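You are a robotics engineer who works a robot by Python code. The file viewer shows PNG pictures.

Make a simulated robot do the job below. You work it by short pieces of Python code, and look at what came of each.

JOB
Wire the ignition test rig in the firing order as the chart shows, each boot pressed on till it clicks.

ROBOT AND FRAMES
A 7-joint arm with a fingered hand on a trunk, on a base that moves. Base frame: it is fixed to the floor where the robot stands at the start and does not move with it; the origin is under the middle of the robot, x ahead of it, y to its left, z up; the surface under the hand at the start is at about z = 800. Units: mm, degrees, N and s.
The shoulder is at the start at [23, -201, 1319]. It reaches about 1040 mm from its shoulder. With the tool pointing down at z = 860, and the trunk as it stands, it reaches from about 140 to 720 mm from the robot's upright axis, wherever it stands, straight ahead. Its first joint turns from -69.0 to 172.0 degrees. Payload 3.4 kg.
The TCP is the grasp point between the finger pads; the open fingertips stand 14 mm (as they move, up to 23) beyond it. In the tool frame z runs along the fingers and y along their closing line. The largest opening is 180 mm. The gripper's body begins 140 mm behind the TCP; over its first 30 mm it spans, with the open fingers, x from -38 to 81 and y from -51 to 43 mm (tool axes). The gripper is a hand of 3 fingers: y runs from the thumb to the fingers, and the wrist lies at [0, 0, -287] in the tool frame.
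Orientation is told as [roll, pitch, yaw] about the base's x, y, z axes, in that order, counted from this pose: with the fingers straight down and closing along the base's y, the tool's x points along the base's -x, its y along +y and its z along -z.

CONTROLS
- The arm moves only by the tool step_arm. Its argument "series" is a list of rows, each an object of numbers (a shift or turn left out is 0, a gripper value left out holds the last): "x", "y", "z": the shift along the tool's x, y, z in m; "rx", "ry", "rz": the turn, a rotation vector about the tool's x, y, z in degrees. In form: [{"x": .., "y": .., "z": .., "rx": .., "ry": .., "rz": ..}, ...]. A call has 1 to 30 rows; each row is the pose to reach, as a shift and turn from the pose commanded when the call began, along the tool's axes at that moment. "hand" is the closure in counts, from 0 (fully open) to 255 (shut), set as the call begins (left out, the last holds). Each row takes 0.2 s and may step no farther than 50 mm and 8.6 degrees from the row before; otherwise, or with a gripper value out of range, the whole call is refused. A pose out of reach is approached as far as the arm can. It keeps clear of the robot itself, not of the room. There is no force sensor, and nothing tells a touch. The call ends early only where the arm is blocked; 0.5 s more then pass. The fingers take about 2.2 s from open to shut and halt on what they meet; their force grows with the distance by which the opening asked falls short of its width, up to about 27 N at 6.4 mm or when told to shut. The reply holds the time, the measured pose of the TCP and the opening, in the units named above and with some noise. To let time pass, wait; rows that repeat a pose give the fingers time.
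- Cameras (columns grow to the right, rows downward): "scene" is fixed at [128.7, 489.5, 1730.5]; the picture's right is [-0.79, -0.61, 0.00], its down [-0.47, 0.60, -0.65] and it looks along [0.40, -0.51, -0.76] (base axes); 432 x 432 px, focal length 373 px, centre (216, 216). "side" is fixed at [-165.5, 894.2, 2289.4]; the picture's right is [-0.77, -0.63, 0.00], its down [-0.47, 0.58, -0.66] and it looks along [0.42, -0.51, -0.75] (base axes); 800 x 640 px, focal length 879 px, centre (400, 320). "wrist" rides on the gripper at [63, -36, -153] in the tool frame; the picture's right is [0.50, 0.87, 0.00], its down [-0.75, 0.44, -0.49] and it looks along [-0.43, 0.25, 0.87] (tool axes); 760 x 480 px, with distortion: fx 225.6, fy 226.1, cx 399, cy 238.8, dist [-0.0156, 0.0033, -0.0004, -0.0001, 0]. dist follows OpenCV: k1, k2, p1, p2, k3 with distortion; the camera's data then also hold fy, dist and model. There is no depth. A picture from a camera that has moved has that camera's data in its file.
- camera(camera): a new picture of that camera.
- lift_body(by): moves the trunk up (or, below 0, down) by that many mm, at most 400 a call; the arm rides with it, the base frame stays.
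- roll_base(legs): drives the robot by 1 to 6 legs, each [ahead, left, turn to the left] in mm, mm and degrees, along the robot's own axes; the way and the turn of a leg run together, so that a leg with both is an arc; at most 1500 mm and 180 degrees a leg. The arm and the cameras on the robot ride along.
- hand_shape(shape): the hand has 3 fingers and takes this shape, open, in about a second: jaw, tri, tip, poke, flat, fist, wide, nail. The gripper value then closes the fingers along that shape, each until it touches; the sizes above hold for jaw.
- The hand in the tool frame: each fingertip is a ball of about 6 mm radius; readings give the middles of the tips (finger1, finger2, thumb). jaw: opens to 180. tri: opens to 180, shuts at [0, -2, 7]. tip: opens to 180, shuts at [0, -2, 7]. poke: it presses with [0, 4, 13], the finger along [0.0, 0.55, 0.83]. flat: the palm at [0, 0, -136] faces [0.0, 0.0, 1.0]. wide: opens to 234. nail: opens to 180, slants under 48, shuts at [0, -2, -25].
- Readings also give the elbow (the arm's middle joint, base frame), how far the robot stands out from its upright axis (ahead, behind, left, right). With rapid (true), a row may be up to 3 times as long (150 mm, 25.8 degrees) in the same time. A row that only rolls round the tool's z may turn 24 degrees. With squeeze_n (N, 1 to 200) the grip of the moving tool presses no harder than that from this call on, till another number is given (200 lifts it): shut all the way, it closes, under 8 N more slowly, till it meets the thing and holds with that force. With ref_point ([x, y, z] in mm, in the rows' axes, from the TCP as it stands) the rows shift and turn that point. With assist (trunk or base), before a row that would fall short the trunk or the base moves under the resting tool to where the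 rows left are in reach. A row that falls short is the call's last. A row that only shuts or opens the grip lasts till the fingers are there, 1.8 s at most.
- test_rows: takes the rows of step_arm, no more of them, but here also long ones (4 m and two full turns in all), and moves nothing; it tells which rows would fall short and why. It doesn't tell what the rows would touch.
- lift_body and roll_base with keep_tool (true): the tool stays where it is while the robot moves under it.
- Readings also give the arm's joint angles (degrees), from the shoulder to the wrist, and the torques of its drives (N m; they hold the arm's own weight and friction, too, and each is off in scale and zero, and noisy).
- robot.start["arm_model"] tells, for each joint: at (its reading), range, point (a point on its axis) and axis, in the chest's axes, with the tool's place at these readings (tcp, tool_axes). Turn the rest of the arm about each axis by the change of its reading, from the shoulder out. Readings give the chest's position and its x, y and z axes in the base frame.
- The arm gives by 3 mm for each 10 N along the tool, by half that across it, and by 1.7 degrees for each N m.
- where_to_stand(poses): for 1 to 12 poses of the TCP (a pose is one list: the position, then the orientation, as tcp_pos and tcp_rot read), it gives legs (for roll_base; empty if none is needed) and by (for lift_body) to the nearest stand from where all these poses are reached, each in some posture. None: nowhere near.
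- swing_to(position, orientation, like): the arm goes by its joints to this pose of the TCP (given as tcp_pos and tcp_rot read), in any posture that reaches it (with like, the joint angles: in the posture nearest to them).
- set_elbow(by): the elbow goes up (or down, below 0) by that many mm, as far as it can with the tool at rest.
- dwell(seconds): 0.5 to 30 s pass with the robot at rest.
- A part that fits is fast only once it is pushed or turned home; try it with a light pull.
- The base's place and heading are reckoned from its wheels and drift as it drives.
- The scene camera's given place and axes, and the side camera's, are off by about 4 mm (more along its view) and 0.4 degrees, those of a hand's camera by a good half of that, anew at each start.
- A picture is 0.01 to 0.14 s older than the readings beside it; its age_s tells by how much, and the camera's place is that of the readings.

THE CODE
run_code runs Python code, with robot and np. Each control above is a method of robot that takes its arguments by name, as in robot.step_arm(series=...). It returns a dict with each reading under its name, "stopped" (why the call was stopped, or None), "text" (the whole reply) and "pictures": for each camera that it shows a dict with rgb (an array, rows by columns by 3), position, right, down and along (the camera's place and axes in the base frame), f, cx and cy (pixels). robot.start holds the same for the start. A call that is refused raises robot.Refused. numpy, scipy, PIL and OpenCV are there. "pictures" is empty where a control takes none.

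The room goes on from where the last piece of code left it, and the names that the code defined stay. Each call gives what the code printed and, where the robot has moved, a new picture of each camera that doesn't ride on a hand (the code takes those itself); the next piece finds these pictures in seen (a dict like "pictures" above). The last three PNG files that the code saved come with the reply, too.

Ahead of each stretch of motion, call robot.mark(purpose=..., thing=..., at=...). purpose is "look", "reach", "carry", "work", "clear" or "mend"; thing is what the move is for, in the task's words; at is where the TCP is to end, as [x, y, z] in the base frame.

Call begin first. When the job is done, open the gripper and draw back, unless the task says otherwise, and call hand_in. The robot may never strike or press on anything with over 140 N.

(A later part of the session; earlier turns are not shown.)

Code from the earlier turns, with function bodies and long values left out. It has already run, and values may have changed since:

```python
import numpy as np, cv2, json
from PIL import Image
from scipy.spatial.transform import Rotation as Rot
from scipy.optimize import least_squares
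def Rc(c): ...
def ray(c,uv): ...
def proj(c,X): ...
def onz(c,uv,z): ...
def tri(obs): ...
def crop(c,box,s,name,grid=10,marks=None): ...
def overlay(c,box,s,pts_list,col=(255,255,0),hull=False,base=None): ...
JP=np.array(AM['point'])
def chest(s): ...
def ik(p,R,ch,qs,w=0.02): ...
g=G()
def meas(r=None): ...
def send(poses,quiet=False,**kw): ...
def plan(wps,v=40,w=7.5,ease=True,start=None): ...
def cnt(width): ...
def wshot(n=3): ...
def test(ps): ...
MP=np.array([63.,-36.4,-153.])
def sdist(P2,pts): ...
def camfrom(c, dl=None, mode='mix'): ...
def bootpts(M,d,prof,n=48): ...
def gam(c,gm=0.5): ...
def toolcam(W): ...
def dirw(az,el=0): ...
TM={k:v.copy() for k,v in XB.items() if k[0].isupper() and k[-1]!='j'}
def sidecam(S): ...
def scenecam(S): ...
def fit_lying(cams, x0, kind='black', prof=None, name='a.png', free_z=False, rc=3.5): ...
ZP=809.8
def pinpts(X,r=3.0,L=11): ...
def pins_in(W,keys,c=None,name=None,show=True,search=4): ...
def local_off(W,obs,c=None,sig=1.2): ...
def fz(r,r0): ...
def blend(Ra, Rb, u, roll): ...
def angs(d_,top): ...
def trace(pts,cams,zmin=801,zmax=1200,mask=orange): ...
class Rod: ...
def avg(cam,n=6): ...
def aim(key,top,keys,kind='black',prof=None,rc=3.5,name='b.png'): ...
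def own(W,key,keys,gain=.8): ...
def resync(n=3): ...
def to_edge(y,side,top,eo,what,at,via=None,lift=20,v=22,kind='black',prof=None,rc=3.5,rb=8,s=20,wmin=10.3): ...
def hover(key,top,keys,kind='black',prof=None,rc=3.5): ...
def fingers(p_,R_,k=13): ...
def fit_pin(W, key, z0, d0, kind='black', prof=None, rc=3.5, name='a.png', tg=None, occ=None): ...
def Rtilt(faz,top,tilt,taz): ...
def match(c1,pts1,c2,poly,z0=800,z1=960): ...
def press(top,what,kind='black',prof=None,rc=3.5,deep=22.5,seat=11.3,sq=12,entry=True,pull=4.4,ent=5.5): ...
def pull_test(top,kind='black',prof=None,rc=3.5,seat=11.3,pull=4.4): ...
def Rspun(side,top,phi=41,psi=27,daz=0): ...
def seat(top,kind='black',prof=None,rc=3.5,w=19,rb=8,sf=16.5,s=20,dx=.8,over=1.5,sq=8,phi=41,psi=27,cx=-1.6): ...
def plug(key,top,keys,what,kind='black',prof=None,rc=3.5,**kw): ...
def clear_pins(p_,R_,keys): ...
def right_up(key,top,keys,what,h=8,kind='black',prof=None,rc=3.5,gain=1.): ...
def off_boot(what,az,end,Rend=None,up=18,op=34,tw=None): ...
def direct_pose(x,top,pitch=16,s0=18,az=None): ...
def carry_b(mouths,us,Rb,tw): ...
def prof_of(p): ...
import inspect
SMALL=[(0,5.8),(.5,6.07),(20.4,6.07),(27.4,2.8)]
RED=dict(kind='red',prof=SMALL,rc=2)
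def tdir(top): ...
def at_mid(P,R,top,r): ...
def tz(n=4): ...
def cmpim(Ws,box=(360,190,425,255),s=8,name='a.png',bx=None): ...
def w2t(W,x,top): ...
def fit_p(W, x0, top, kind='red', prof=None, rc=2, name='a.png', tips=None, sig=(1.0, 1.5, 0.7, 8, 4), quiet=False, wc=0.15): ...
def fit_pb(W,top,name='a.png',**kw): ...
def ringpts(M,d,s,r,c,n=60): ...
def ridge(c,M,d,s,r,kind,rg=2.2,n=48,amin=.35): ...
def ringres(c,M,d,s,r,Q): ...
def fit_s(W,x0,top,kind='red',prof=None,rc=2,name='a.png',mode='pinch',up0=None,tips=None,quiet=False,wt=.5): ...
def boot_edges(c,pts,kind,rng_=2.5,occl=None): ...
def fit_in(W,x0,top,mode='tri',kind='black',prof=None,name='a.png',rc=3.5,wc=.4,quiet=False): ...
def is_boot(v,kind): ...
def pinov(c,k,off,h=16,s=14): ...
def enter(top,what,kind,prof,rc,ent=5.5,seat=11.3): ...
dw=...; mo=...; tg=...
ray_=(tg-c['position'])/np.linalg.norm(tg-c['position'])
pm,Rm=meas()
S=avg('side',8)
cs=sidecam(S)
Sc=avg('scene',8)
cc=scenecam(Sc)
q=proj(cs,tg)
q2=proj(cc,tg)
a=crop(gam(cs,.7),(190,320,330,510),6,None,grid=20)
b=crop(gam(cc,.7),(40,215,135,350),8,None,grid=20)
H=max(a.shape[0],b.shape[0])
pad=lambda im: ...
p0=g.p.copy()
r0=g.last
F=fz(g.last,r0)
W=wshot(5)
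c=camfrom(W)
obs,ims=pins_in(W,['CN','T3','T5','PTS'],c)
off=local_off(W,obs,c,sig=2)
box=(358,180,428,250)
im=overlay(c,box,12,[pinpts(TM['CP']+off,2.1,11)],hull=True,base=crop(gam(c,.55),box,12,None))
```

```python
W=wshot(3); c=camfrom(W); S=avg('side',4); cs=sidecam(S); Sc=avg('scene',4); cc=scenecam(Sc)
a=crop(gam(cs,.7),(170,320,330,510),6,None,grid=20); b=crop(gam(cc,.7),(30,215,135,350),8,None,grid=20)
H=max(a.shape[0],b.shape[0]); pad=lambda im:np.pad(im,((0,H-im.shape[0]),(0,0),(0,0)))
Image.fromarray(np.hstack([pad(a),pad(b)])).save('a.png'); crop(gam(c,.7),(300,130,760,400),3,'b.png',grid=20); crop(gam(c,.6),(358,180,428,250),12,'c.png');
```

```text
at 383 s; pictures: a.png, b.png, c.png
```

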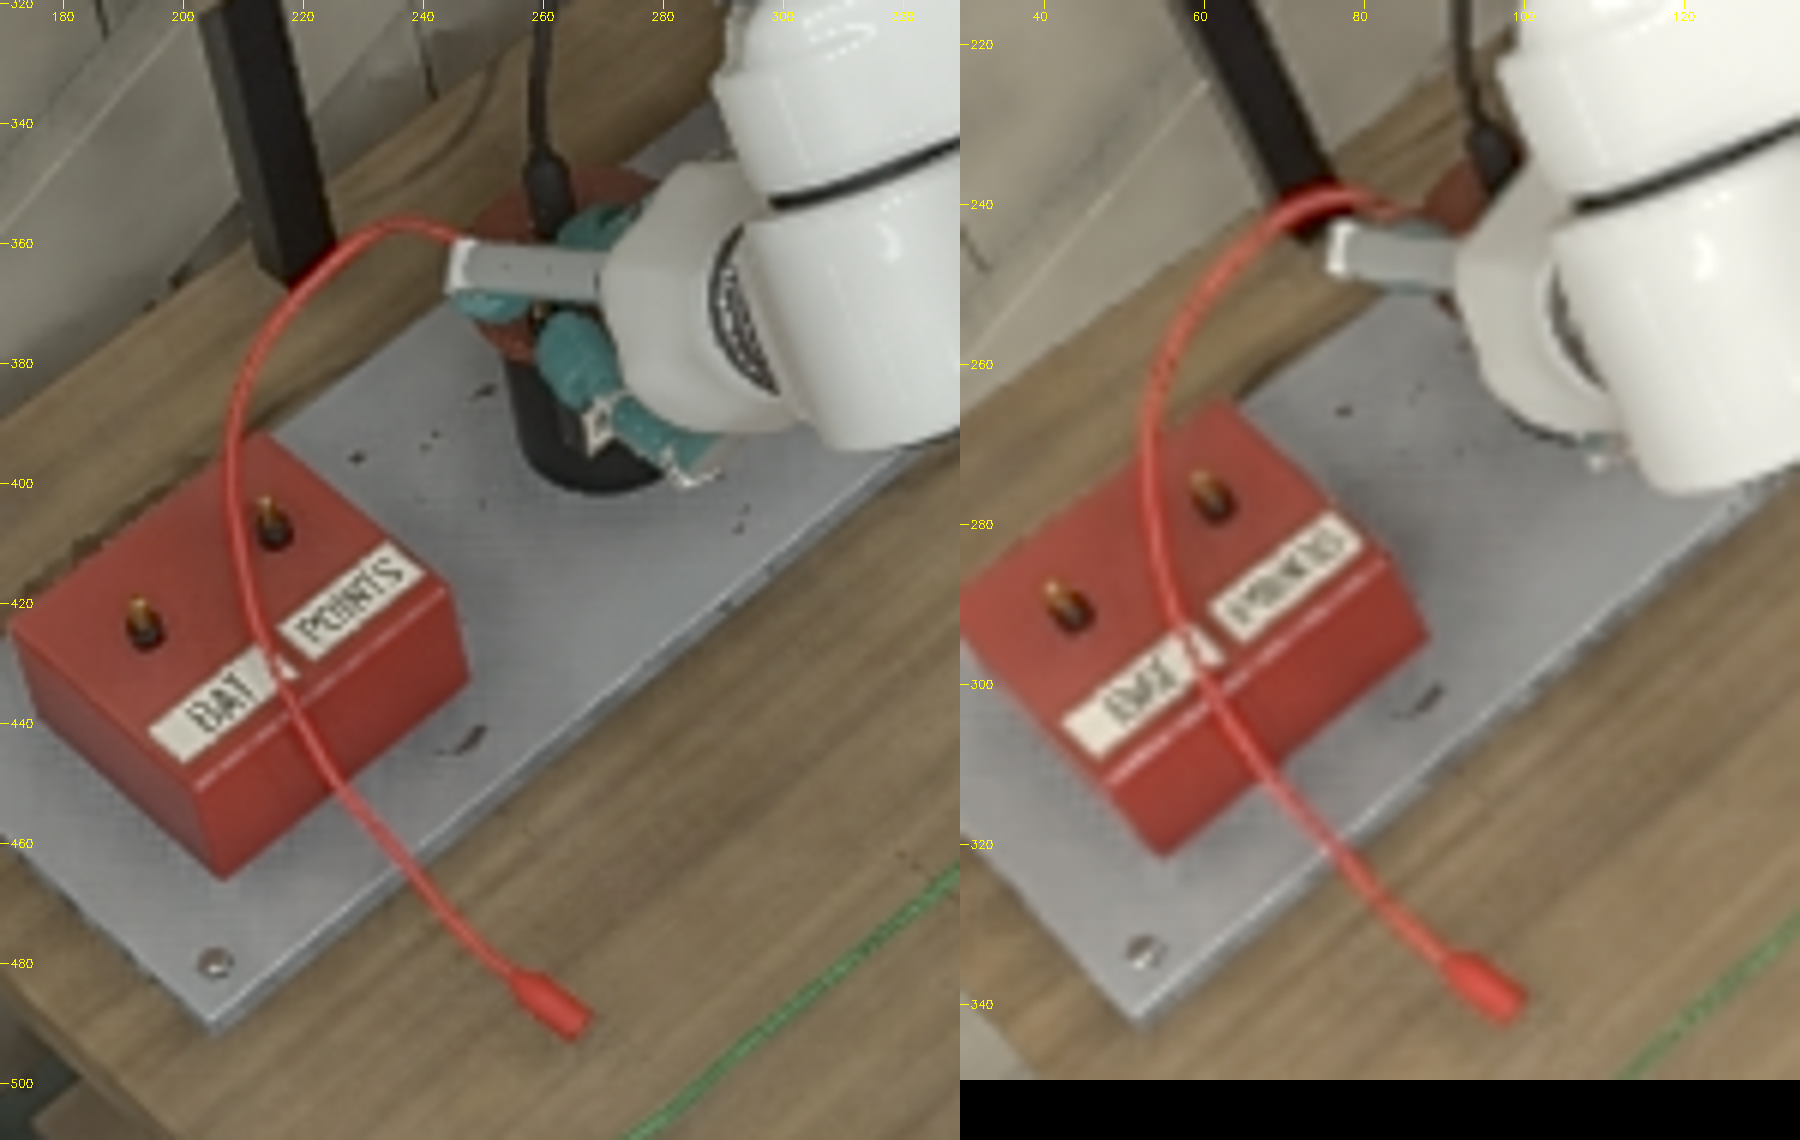

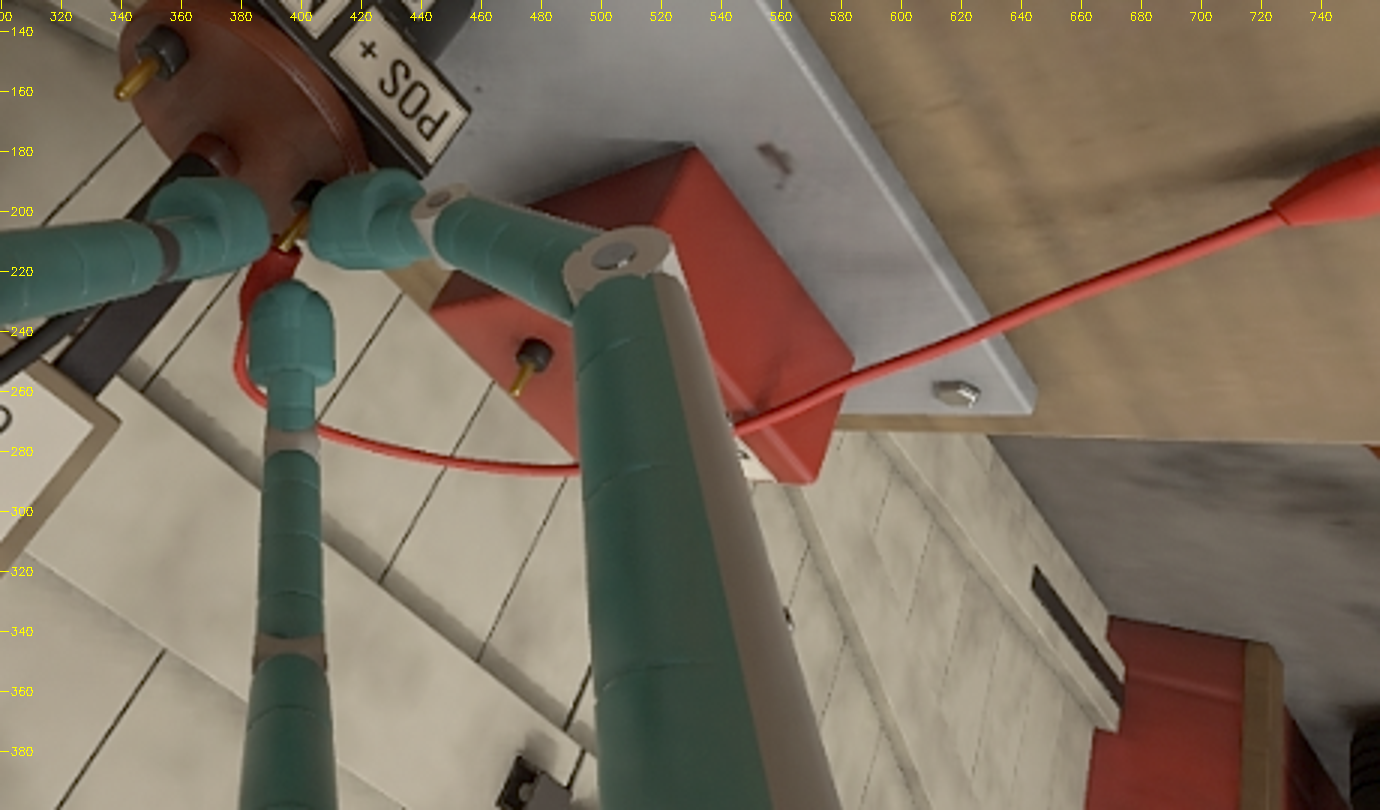

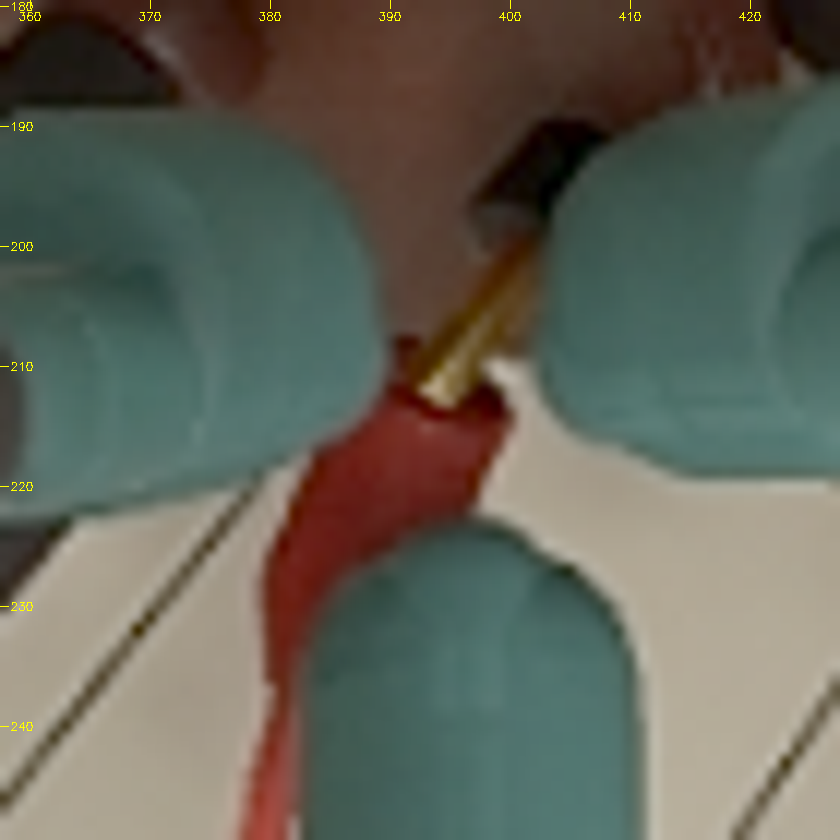

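```python
W=wshot(8); g.W5=W; c=camfrom(W); obs,ims=pins_in(W,['CN','T3','T5','PTS','CP'],c); off=local_off(W,obs,c,sig=2); print(off); tg=TM['CP']+off; g.tgt=tg; g.off=off
def redm(c): 
    v=c['rgb'].astype(float); return (v[...,0]>2.2*v[...,1])&(v[...,0]>50)
ptsw=[(380.5,238),(379,248),(381,257),(387,263),(408,274),(425,279),(445,283),(470,286),(490,286),(548,271.5),(590,254),(640,234),(690,213),(722,201)]
ptss=np.array([(243,358),(236,356),(228,358),(221,365),(214,375),(209,387),(208,400),(210,413),(214,426),(219,439),(227,453),(236,466),(246,476),(256,483)])
from scipy.interpolate import splprep,splev
tck,_=splprep(ptss.T,s=2); dense=np.array(splev(np.linspace(-.08,1.02,600),tck)).T
out=[]
for uv in ptsw:
    o,d_=ray(c,uv); ts=np.arange(120,320,.5); P=o+d_*ts[:,None]; q=proj(cs,P); D=np.linalg.norm(q[:,None]-dense[None],axis=2).min(1); k=np.argmin(D); out.append(P[k]); print(uv,(P[k]-tg).round(),round(D[k],1))
def ff(x):
    M,d=tg+x[:3],dirw(x[3],x[4]); E=np.array([(399.8,213),(399.3,217),(397.5,220.5),(383.2,219),(381,223.5),(379.6,228),(380,233),(391.5,207.5),(398.5,211)])
    rim=proj(c,bootpts(M,d,[(0,5.9)],200)); Rr=np.array([(391,212.3),(394,214),(397,214.9)])
    return np.r_[sdist(proj(c,bootpts(M,d,SMALL)),E),np.linalg.norm(rim[None]-Rr[:,None],axis=2).min(1),(proj(c,M-d*27.4)-[381,234.5])*.4,(x[:3]-[1,1,.5])*.4]
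for a0 in (-150,-120):
    s_=least_squares(ff,[1,1,.5,a0,-40]); print(s_.x.round(1),round(s_.cost,2))
xh=np.r_[tg+s_.x[:3],s_.x[3:]]; box=(358,190,428,260)
Image.fromarray(overlay(c,box,12,[bootpts(xh[:3],dirw(*xh[3:]),SMALL)],hull=True,base=crop(gam(c,.55),box,12,None))).save('a.png')
pm,Rm=meas(); Wt=pm+np.array(g.last['fingertips'])@Rm.T; d_=dirw(*xh[3:]); print((Wt-tg).round(1),np.linalg.norm(np.cross(Wt-xh[:3],d_),axis=1).round(1),(-(Wt-xh[:3])@d_).round(1))
```

```text
CN [-3.5  -2.62] 1.0 0.09;  T3 [-2.29 -3.28] 0.98 0.47;  T5 [-3.03 -3.64] 1.0 0.83;  PTS [-4.96  1.52] 0.71 -0.05;
[ 0.96184492 -3.21591014 -0.69380318]
(380.5, 238) [47. 13. 10.] 0.4
(379, 248) [40. 17. 21.] 1.3
(381, 257) [34. 22. 28.] 0.4
(387, 263) [45. 33. 26.] 0.1
(408, 274) [51. 60. 19.] 0.1
(425, 279) [49. 79. 12.] 0.1
(445, 283) [42. 98.  3.] 0.1
(470, 286) [ 28. 117.  -8.] 0.1
(490, 286) [ 14. 128. -16.] 0.1
(548, 271.5) [-23. 149. -50.] 0.1
(590, 254) [-49. 156. -74.] 0.1
(640, 234) [-79. 159. -94.] 0.1
(690, 213) [-105.  157. -108.] 0.1
(722, 201) [-119.  156. -113.] 0.2
[   1.6   -0.2   -0.1 -152.3  -39.9] 3.31
[   0.8   -0.2   -0.4 -159.6  -35.7] 7.33
[[-17.8   5.7  -1. ]
 [ -1.8  10.8  13.4]
 [ -9.2 -10.1  11.6]] [14.7 15.3 18.2] [-12.8   9.2  -3.5]
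at 383 s; pictures: a.png
```

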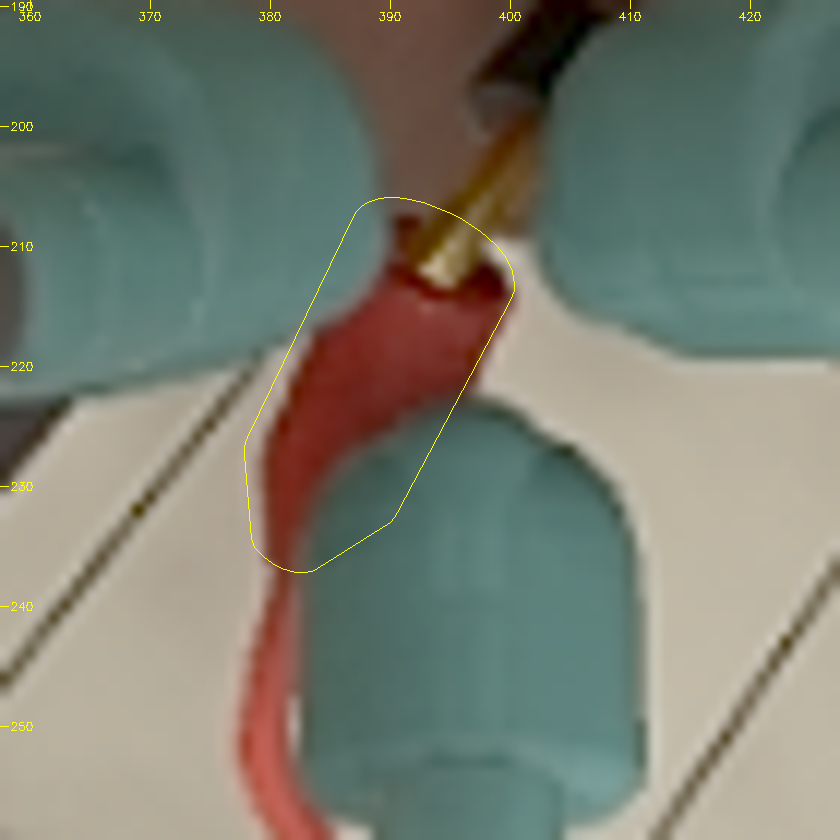

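```python
a=crop(gam(cs,.7),(235,255,345,365),7,None,grid=10); b=crop(gam(cc,.7),(80,160,150,240),9,None,grid=10)
H=max(a.shape[0],b.shape[0]); pad=lambda im:np.pad(im,((0,H-im.shape[0]),(0,0),(0,0)))
Image.fromarray(np.hstack([pad(a),pad(b)])).save('a.png'); crop(gam(c,.7),(0,100,420,480),3,'b.png',grid=20)
ch=chest(g.last); print(g.last['stands out'],g.last['robot x, y, heading'],g.last['trunk travel left (down, up)'])
db=dirw(*xh[3:]); Cg=xh[:3]-db*14
for faz in (188,198,208,220,230):
  for tau in (10,14):
    Rg=Rtilt(faz,1,tau,28); pg=Cg-Rg[:,2]*7; q,e=ik(pg,Rg,ch,np.array(g.last['joint angles']))
    print(faz,tau,pg.round(),q.round(),round(e,1),round(np.linalg.norm(pg-Rg[:,2]*287-(ch[0]+ch[1]@JP[1]))),'cam',(pg+Rg@MP).round(),clear_pins(pg,Rg,['HT','CN']),np.round(angs(Rg.T@db,1)))
```

```text
[690.0, 273.0, 263.0, 512.0] [66.9, 385.0, -0.9] [-427.0, 115.0]
188 10 [758. 220. 936.] [  77.   10.  -62.   25. -122.   98.   63.] 0.1 726 cam [ 754.  166. 1097.] (-8.2, 'th', 'HT') [44. -8.]
188 14 [758. 221. 936.] [  79.    1.  -24.    8. -162.   99.   54.] 0.6 745 cam [ 764.  172. 1098.] (-7.8, 'th', 'HT') [40. -7.]
198 10 [758. 220. 936.] [  77.   10.  -62.   25. -121.   98.   53.] 0.1 726 cam [ 766.  162. 1095.] (-4.2, 'th', 'HT') [44. -1.]
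198 14 [758. 221. 936.] [  79.    1.  -24.    8. -162.   99.   44.] 0.6 745 cam [ 776.  168. 1096.] (-4.0, 'th', 'HT') [40. -0.]
208 10 [758. 220. 936.] [  77.   10.  -62.   25. -121.   98.   43.] 0.1 726 cam [ 779.  161. 1093.] (-0.6, 'th', 'HT') [44.  6.]
208 14 [758. 221. 936.] [  79.    1.  -24.    8. -162.   99.   34.] 0.6 745 cam [ 789.  166. 1093.] (-0.6, 'th', 'HT') [40.  6.]
220 10 [758. 220. 936.] [  77.   10.  -63.   25. -121.   98.   31.] 0.1 726 cam [ 794.  162. 1091.] (3.7, 'th', 'HT') [42. 15.]
220 14 [758. 221. 936.] [  79.    1.  -24.    8. -162.   99.   21.] 0.6 745 cam [ 804.  167. 1090.] (3.8, 'th', 'HT') [38. 14.]
230 10 [758. 220. 936.] [  78.   11.  -63.   25. -120.   98.   21.] 0.1 726 cam [ 806.  165. 1089.] (7.4, 'th', 'HT') [40. 21.]
230 14 [758. 221. 936.] [  79.    1.  -24.    9. -162.   99.   11.] 0.6 745 cam [ 817.  170. 1087.] (7.5, 'th', 'HT') [36. 20.]
at 383 s; pictures: a.png, b.png
```

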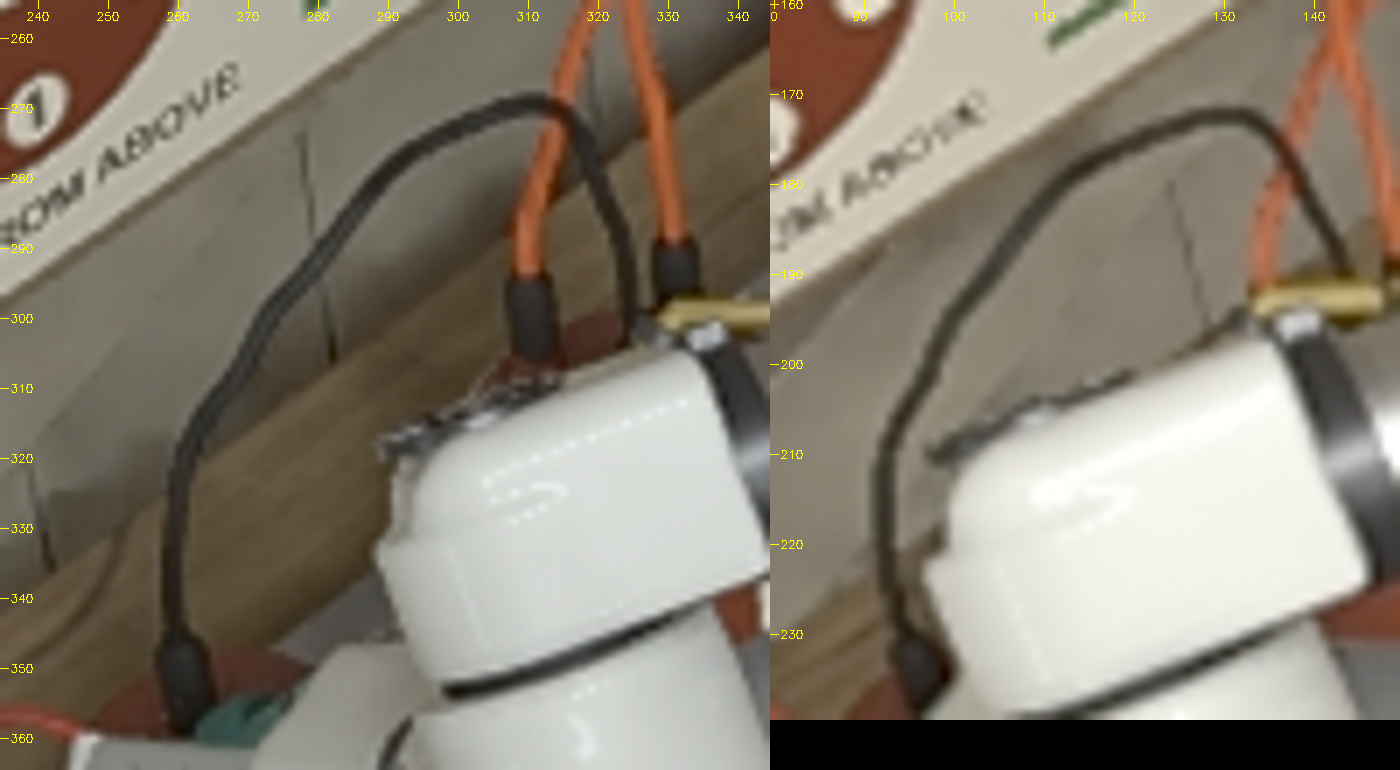

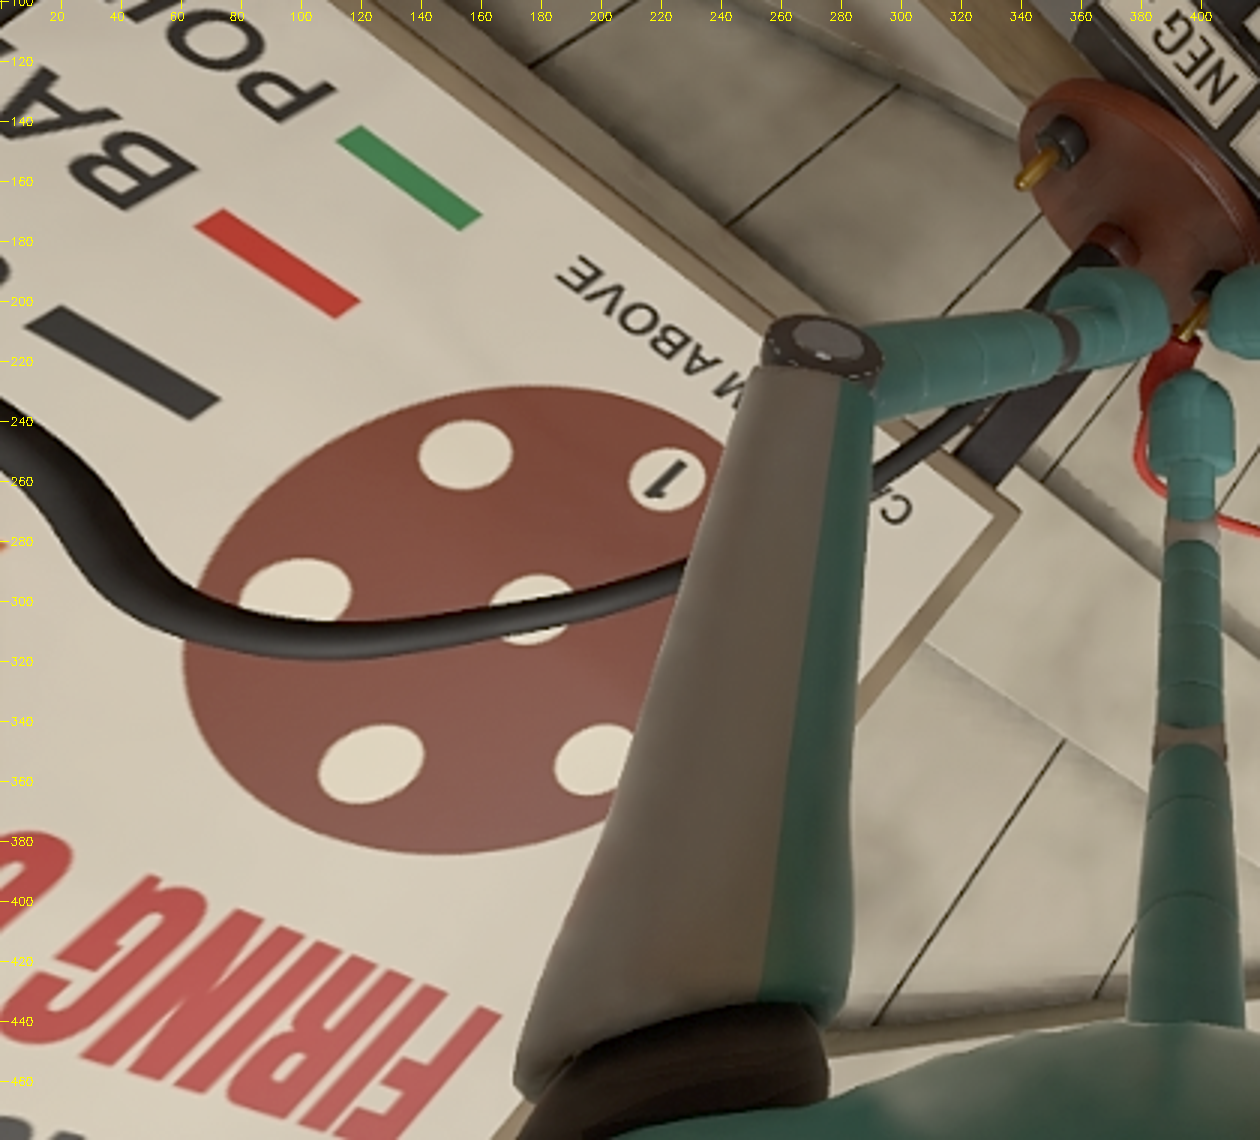

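```python
def curve3(c1,pts1,c2,pts2,tr=(60,400)):
    tck,_=splprep(np.array(pts2,float).T,s=1,k=3); dense=np.array(splev(np.linspace(-.03,1.03,500),tck)).T; out=[]
    for uv in pts1:
        o,d_=ray(c1,uv); ts=np.arange(*tr,.5); P=o+d_*ts[:,None]; q=proj(c2,P); D=np.linalg.norm(q[:,None]-dense[None],axis=2).min(1); k=np.argmin(D); out.append(np.r_[P[k],D[k]])
    return np.array(out)
K3=curve3(c,[(315,243),(292,258),(228,291),(180,302),(110,313),(60,303),(35,278),(0,240)],cs,[(260,345),(259,335),(260,323),(264,313),(272,300),(283,287),(292,277),(303,271),(311,269),(318,274),(323,288)],(150,260)); print(K3.round(1))
def dens(P,st=3):
    P=np.array(P,float); s=np.r_[0,np.cumsum(np.linalg.norm(np.diff(P,axis=0),axis=1))]; t=np.arange(0,s[-1],st); return np.c_[[np.interp(t,s,P[:,i]) for i in range(3)]].T
def hand_pts(p_,R_,r=13):
    out=[]
    for i,a in enumerate((30,150,270)):
        J=[p_+R_@(dirw(a)*rr_+[0,0,z]) for rr_,z in ((r,7),(r+10,-3),(r+17,-10),(r+28,-22),(57+(r-13)*.5,-70),(32,-136))]; rad=[6,10.5,10.5,7.5,9,10]
        for k in range(5):
            n=max(2,int(np.linalg.norm(J[k+1]-J[k])/3))
            for u in np.linspace(0,1,n): out.append(np.r_[J[k]+(J[k+1]-J[k])*u,rad[k]+(rad[k+1]-rad[k])*u,i])
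    for z in (-175,-200,-230,-260): out.append(np.r_[p_+R_[:,2]*z,44,3])
    for a in range(0,360,30): out.append(np.r_[p_+R_@(dirw(a)*28+[0,0,-148]),14,3])
    return np.array(out)
def clr(p_,R_,obst,r=13):
    H=hand_pts(p_,R_,r); res={}
    for n,(P,rad) in obst.items():
        D=np.linalg.norm(H[:,None,:3]-P[None],axis=2)-H[:,3:4]-rad; i=np.unravel_index(np.argmin(D),D.shape); res[n]=(round(float(D[i]),1),'12tp'[int(H[i[0],4])])
    return res
HTp=TM['HT']+off
g.ob={'K':(dens(np.vstack([HTp+[0,0,24],K3[:6,:3]])),3.5),'HT':(dens([HTp-[0,0,11],HTp+[0,0,15]],2),8),'boot':(dens([xh[:3]-db*2,xh[:3]-db*21],1),6.07),'wire':(dens(np.vstack([xh[:3]-db*27,tg+[36,19,25],tg+[45,33,26],tg+[51,60,19],tg+[42,98,3]])),2)}
db=dirw(-155,-38); Cg=xh[:3]-db*14
Rg=Rtilt(225,1,12,28); pg=Cg-Rg[:,2]*7; ph=pg-Rg[:,2]*30
tw=np.degrees(Rot.from_matrix(g.R.T@Rg).as_rotvec()[2]); print('tw',tw)
wps=[(g.p+[-10,3,18],blend(g.R,Rg,(.05,.1),tw)),(g.p+[-16,18,42],blend(g.R,Rg,(.3,.75),tw)),(ph+[-14,17,8],blend(g.R,Rg,(.75,1),tw)),(ph+[0,4,0],Rg)]
ps=plan(wps,20,7.5)
for p_,R_ in ps: print(p_.round(),clr(p_,R_,g.ob,19))
for z in (20,12,6,0): print(z,clr(pg-Rg[:,2]*z,Rg,g.ob,19))
test(ps+[(pg,Rg)]);
```

```text
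[[ 772.1  185.6  977.1    0.1]
 [ 771.4  180.2  996.8    0. ]
 [ 762.5  164.8 1037.2    0.1]
 [ 757.1  150.5 1054.7    0.1]
 [ 750.3  132.3 1072.8    0.1]
 [ 750.2  114.2 1078.9    0.1]
 [ 753.6   97.2 1076.4    0.1]
 [ 755.9   74.  1070.8    0.1]]
tw -63.290743492815885
[724. 221. 943.] {'K': (31.2, 't'), 'HT': (28.2, 't'), 'boot': (15.0, '2'), 'wire': (21.6, '2')}
[719. 223. 954.] {'K': (35.6, 't'), 'HT': (36.4, 't'), 'boot': (26.5, '2'), 'wire': (31.9, '2')}
[717. 226. 960.] {'K': (36.0, 't'), 'HT': (40.8, 't'), 'boot': (32.6, 't'), 'wire': (37.8, '2')}
[716. 229. 965.] {'K': (36.5, 't'), 'HT': (45.1, 't'), 'boot': (36.3, 't'), 'wire': (42.6, 't')}
[715. 231. 969.] {'K': (36.7, 't'), 'HT': (49.0, 't'), 'boot': (39.2, 't'), 'wire': (44.4, 't')}
[715. 233. 972.] {'K': (37.3, 't'), 'HT': (52.4, 't'), 'boot': (41.2, 't'), 'wire': (45.8, 't')}
[714. 235. 974.] {'K': (38.5, 't'), 'HT': (55.0, 't'), 'boot': (42.4, 't'), 'wire': (46.6, 't')}
[714. 237. 975.] {'K': (40.2, 't'), 'HT': (56.8, 't'), 'boot': (42.7, 't'), 'wire': (46.7, 't')}
[715. 238. 975.] {'K': (39.7, 't'), 'HT': (56.3, 't'), 'boot': (40.8, 't'), 'wire': (44.6, 't')}
[722. 239. 975.] {'K': (36.3, 't'), 'HT': (52.9, 't'), 'boot': (35.9, 't'), 'wire': (38.9, 't')}
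[732. 240. 975.] {'K': (33.9, 't'), 'HT': (49.2, 't'), 'boot': (30.8, 't'), 'wire': (31.2, 't')}
[742. 241. 974.] {'K': (34.2, 't'), 'HT': (46.7, 't'), 'boot': (27.5, 't'), 'wire': (23.3, 't')}
[750. 241. 974.] {'K': (35.3, 't'), 'HT': (44.9, 't'), 'boot': (25.7, 't'), 'wire': (16.6, 't')}
[757. 235. 970.] {'K': (30.6, 't'), 'HT': (37.0, 't'), 'boot': (20.4, 't'), 'wire': (9.5, 't')}
[761. 230. 967.] {'K': (25.0, '1'), 'HT': (31.2, 't'), 'boot': (17.6, 't'), 'wire': (7.5, 't')}
[763. 228. 966.] {'K': (22.2, '1'), 'HT': (28.7, 't'), 'boot': (16.8, 't'), 'wire': (7.5, 't')}
20 {'K': (20.1, '1'), 'HT': (19.6, 't'), 'boot': (8.8, 't'), 'wire': (5.1, 't')}
12 {'K': (19.1, 't'), 'HT': (16.1, 't'), 'boot': (4.0, 't'), 'wire': (3.4, 't')}
6 {'K': (18.3, 't'), 'HT': (14.0, 't'), 'boot': (2.3, 't'), 'wire': (4.1, 't')}
0 {'K': (18.6, 't'), 'HT': (12.5, 't'), 'boot': (3.1, 't'), 'wire': (6.4, 't')}
every row is in reach
fingertips at the last pose, as now bent (base frame): [[747.0, 212.0, 933.0], [753.0, 233.0, 929.0], [768.0, 217.0, 929.0]]
at 383 s; pictures: scene, side
```

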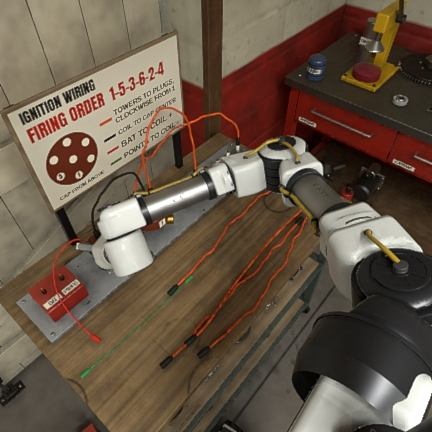

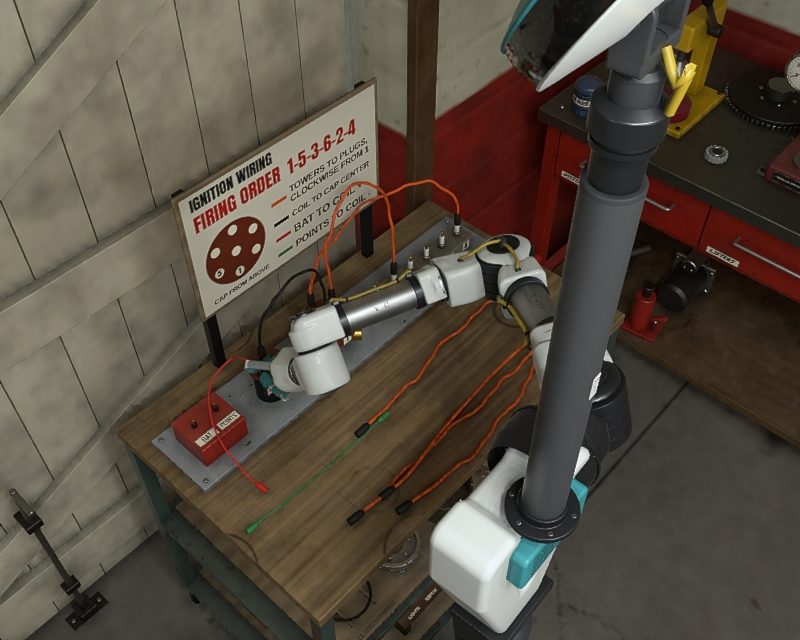

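```python
Rg=Rtilt(219,1,12,28); pg=Cg-Rg[:,2]*7; ph=pg-Rg[:,2]*30
tw=np.degrees(Rot.from_matrix(g.R.T@Rg).as_rotvec()[2])
wps=[(g.p+[-7,1,16],blend(g.R,Rg,(.05,.1),tw)),(g.p+[-4,6,40],blend(g.R,Rg,(.35,.65),tw)),(ph+[-14,3,8],blend(g.R,Rg,(.78,1),tw)),(ph,Rg)]
ps=plan(wps,20,7.5); cl=[clr(p_,R_,g.ob,20) for p_,R_ in ps]; print({k:min(c_[k] for c_ in cl) for k in cl[0]},len(ps))
robot.mark(purpose="mend",thing="red wire's boot on coil +",at=list(pg.round()))
send(ps,hand=cnt(28),squeeze_n=4)
W=wshot(4); g.W6=W; c=camfrom(W); obs,ims=pins_in(W,['CN','T3','T5','PTS','BAT','T1'],c); off=local_off(W,obs,c,sig=2); print(off)
Image.fromarray(overlay(c,(320,140,480,290),6,[bootpts(xh[:3],db,SMALL)],hull=True,base=crop(gam(c,.65),(320,140,480,290),6,None))).save('a.png')
```

```text
{'K': (14.7, 't'), 'HT': (23.8, 't'), 'boot': (14.0, '2'), 'wire': (12.2, 't')} 15
t 387.5 pos [762.8 224.  966.8] err [ 0.2 -0.2  0.9] rot [ 0.1 -0.   0.1] w 28.3 stop None
  q [85.1, 7.2, -88.6, 17.9, -96.2, 96.2, 30.5] tau [33.16, -0.55, 5.0, 1.98, 1.13, -0.01, 0.14] elbow [464.8, 159.4, 1288.6] tips [[18.3, 9.8, 6.8], [-18.4, 10.1, 8.3], [-1.0, -21.2, 6.7]] chest [71.2, 380.4, 1322.9]
  CN [-0.22 -3.05] 0.61 0.03;
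[ 0.58080669 -2.20077395 -0.10702711]
at 388 s; pictures: scene, side, a.png
```

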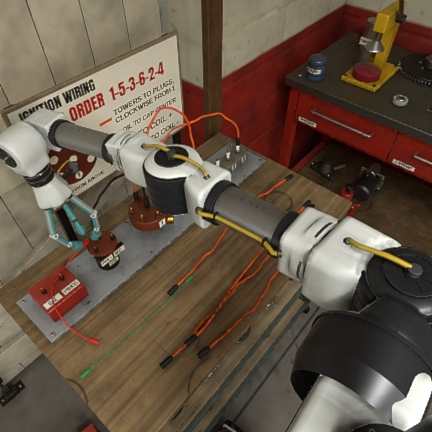

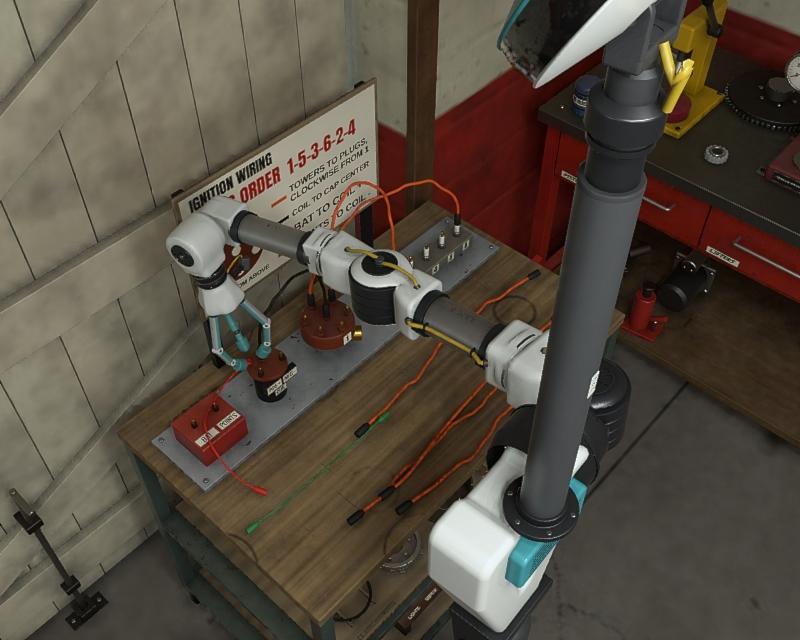

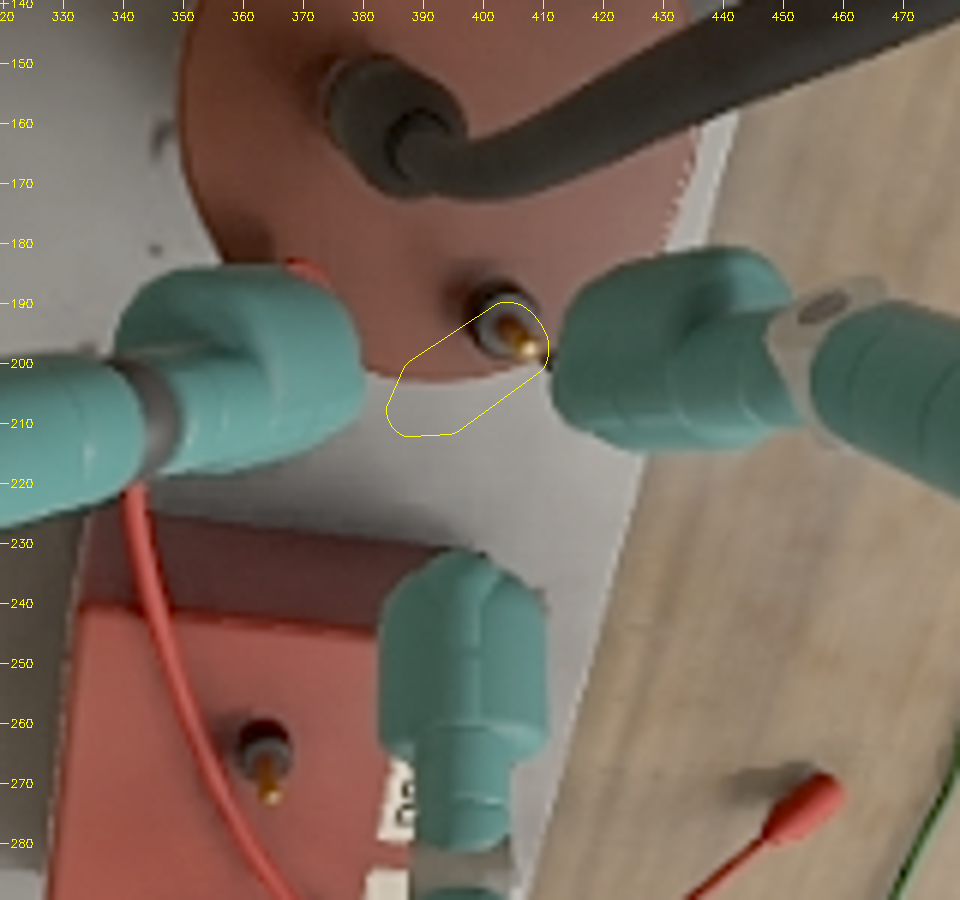

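```python
W=wshot(4); c=camfrom(W); S=avg('side',8); cs=sidecam(S); Sc=avg('scene',8); cc=scenecam(Sc)
a=crop(gam(cs,.7),(180,330,300,510),6,None,grid=20); b=crop(gam(cc,.7),(30,215,135,350),8,None,grid=20)
H=max(a.shape[0],b.shape[0]); pad=lambda im:np.pad(im,((0,H-im.shape[0]),(0,0),(0,0)))
Image.fromarray(np.hstack([pad(a),pad(b)])).save('a.png'); crop(gam(c,.7),(260,110,520,380),4,'b.png',grid=20); crop(gam(cs,.7),(215,340,285,400),14,'c.png');
```

```text
at 388 s; pictures: a.png, b.png, c.png
```

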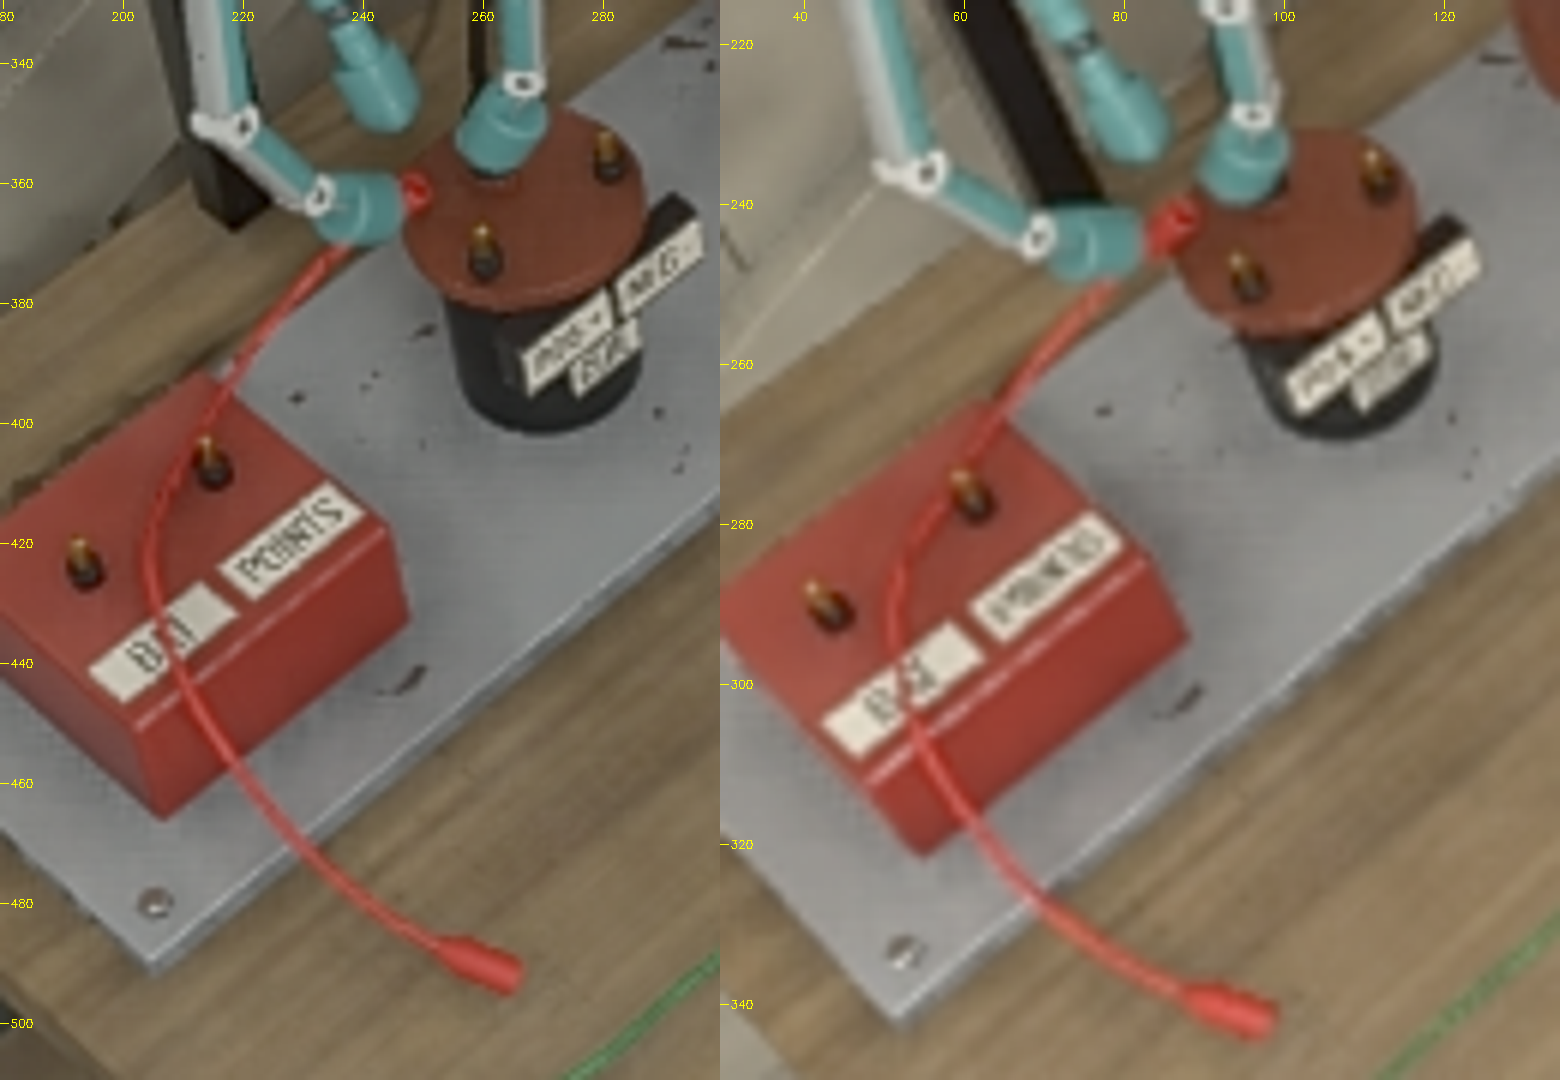

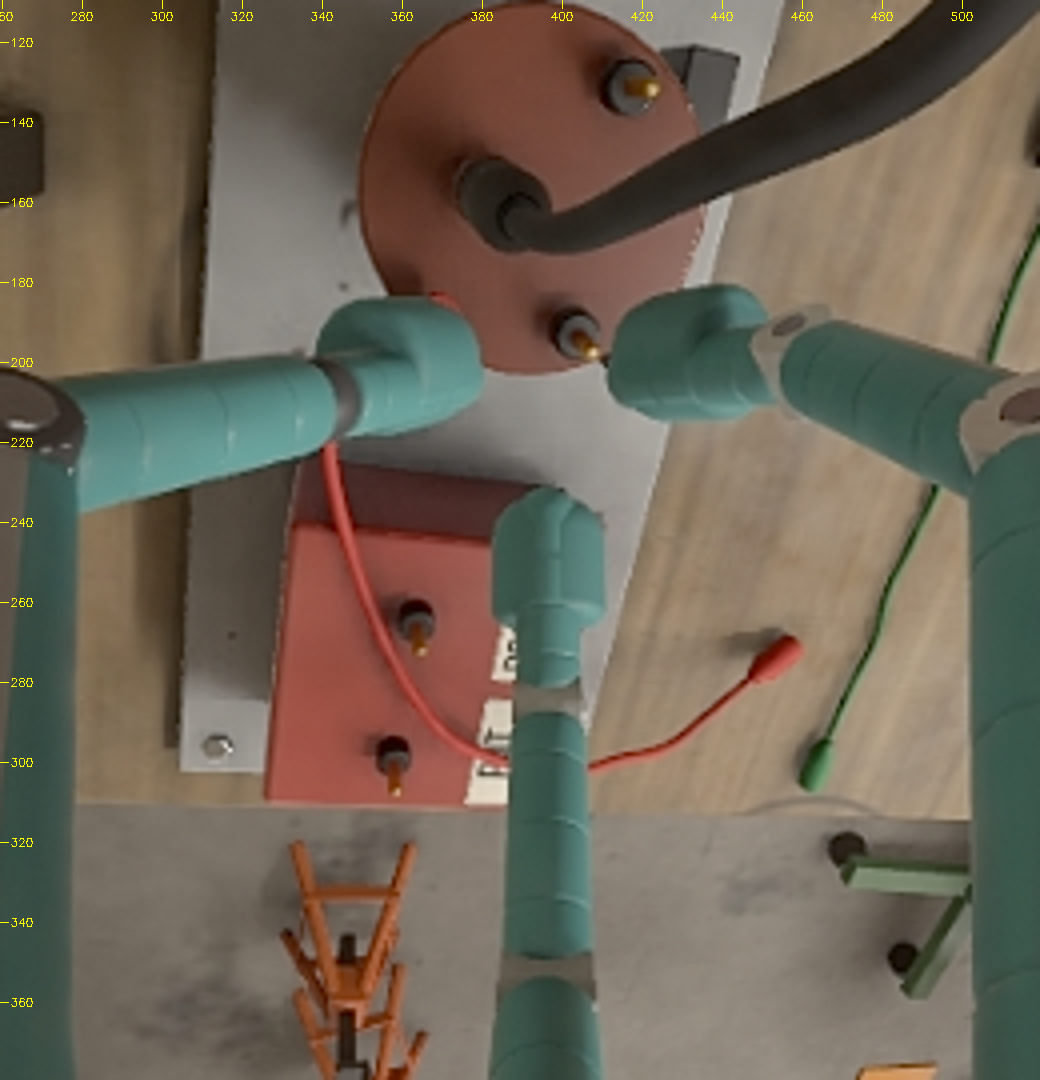

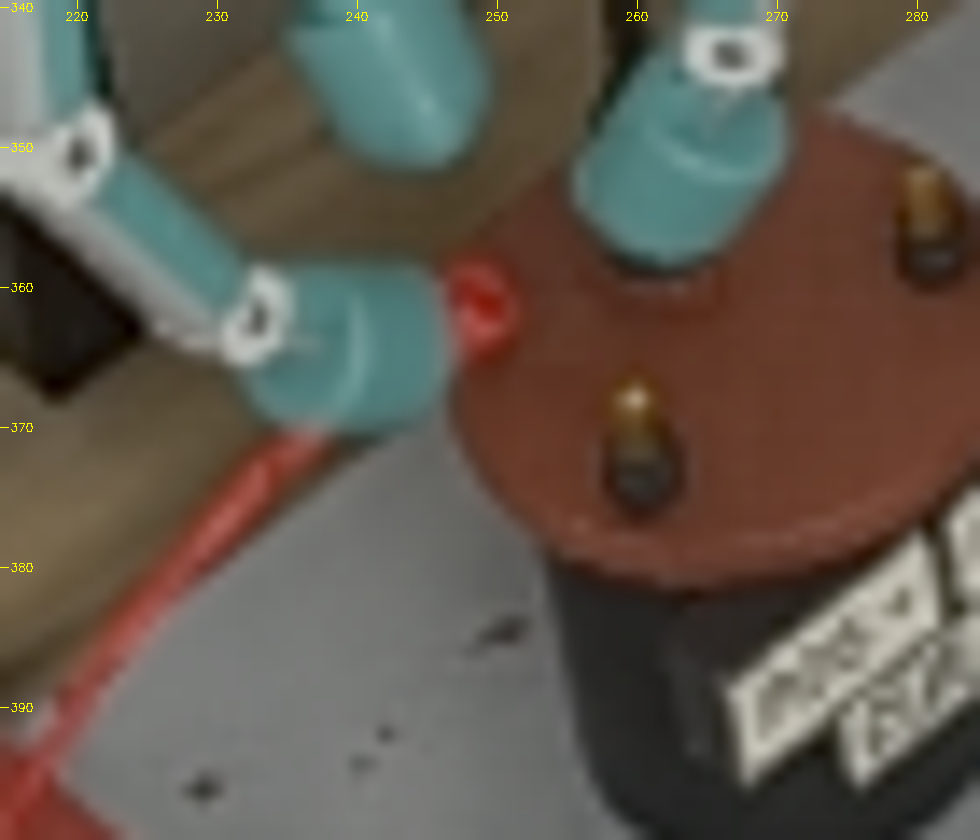

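```python
obs,ims=pins_in(W,['CN','CP','PTS','BAT'],c); off=local_off(W,obs,c,sig=2); print(off)
m,e=tri([(c,(457.5,271.5)),(cs,(265,492)),(cc,(98,342.5))]); t_,e2=tri([(c,(447,278.5)),(cs,(252.5,487.3)),(cc,(87.5,338.5))]); print(m.round(1),e,t_.round(1),e2)
dd=(m-t_)/np.linalg.norm(m-t_); x0=[*m,np.degrees(np.arctan2(dd[1],dd[0])),np.degrees(np.arcsin(dd[2]))]; print(np.round(x0,1))
xl=fit_lying([c,cs,cc],x0,name='a.png',free_z=True,**RED)
Wr=curve3(c,[(342,222),(346,245),(353,265),(362,283),(373,295),(386,300),(408,301),(420,298),(432,292),(444,281)],cs,[(237,370),(228,381),(219,393),(212,404),(206,414),(204,424),(206,434),(211,446),(219,459),(229,471),(240,481),(252,487)],(150,450)); print(Wr.round(1))
for nm,uvs in {'box fr':[(c,(410,239)),(cs,(247,433))],'box back r top':[(c,(333,240)),(cs,(213,391.5))]}.items(): print(nm,tri(uvs))
for uv in ((244,417.5),(202,452),(213,391.5)): print(onz(cs,uv,869).round())
for uv in ((247.5,432.5),(206.5,465.5)): print(onz(cs,uv,ZP).round())
```

```text
CN [-0.32 -3.11] 0.72 0.02;  CP [-0.38 -2.8 ] 0.61 -0.02;
[ 0.52054296 -2.30367421 -0.78103278]
[594.8 372.4 803.4] [array([-0.1,  0.1]), array([0.1, 0.2]), array([ 0. , -0.2])] [617.5 382.7 812.2] [array([-0.5,  0.6]), array([-0.1, -0.3]), array([0.6, 0.2])]
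[ 594.8  372.4  803.4 -155.7  -19.3]
mouth [593.1 372.4 802.5] az,el [-156.   -22.3] tail [616.3 382.7 812.9] [30, 31, 24]
[[801.9 265.3 870.3   0.1]
 [795.9 295.2 868.8   0.1]
 [785.9 321.3 871.7   0.1]
 [771.8 353.  865.7   0. ]
 [761.5 343.4 902.9   0. ]
 [735.8 380.2 868.5   0. ]
 [739.5 301.9 963.5   0.1]
 [734.8 287.3 977.2   0.1]
 [649.3 395.3 832.    0.1]
 [622.3 385.7 813.8   0. ]]
box fr (array([705.19071161, 304.72368814, 826.25616268]), [array([-1.7,  1.6]), array([ 1.7, -0.1])])
box back r top (array([812.38534636, 293.41852046, 861.7783422 ]), [array([-0.7,  0.5]), array([0.5, 0.1])])
[713. 302. 869.]
[717. 409. 869.]
[808. 297. 869.]
[718. 299. 810.]
[724. 405. 810.]
at 388 s; pictures: a.png
```

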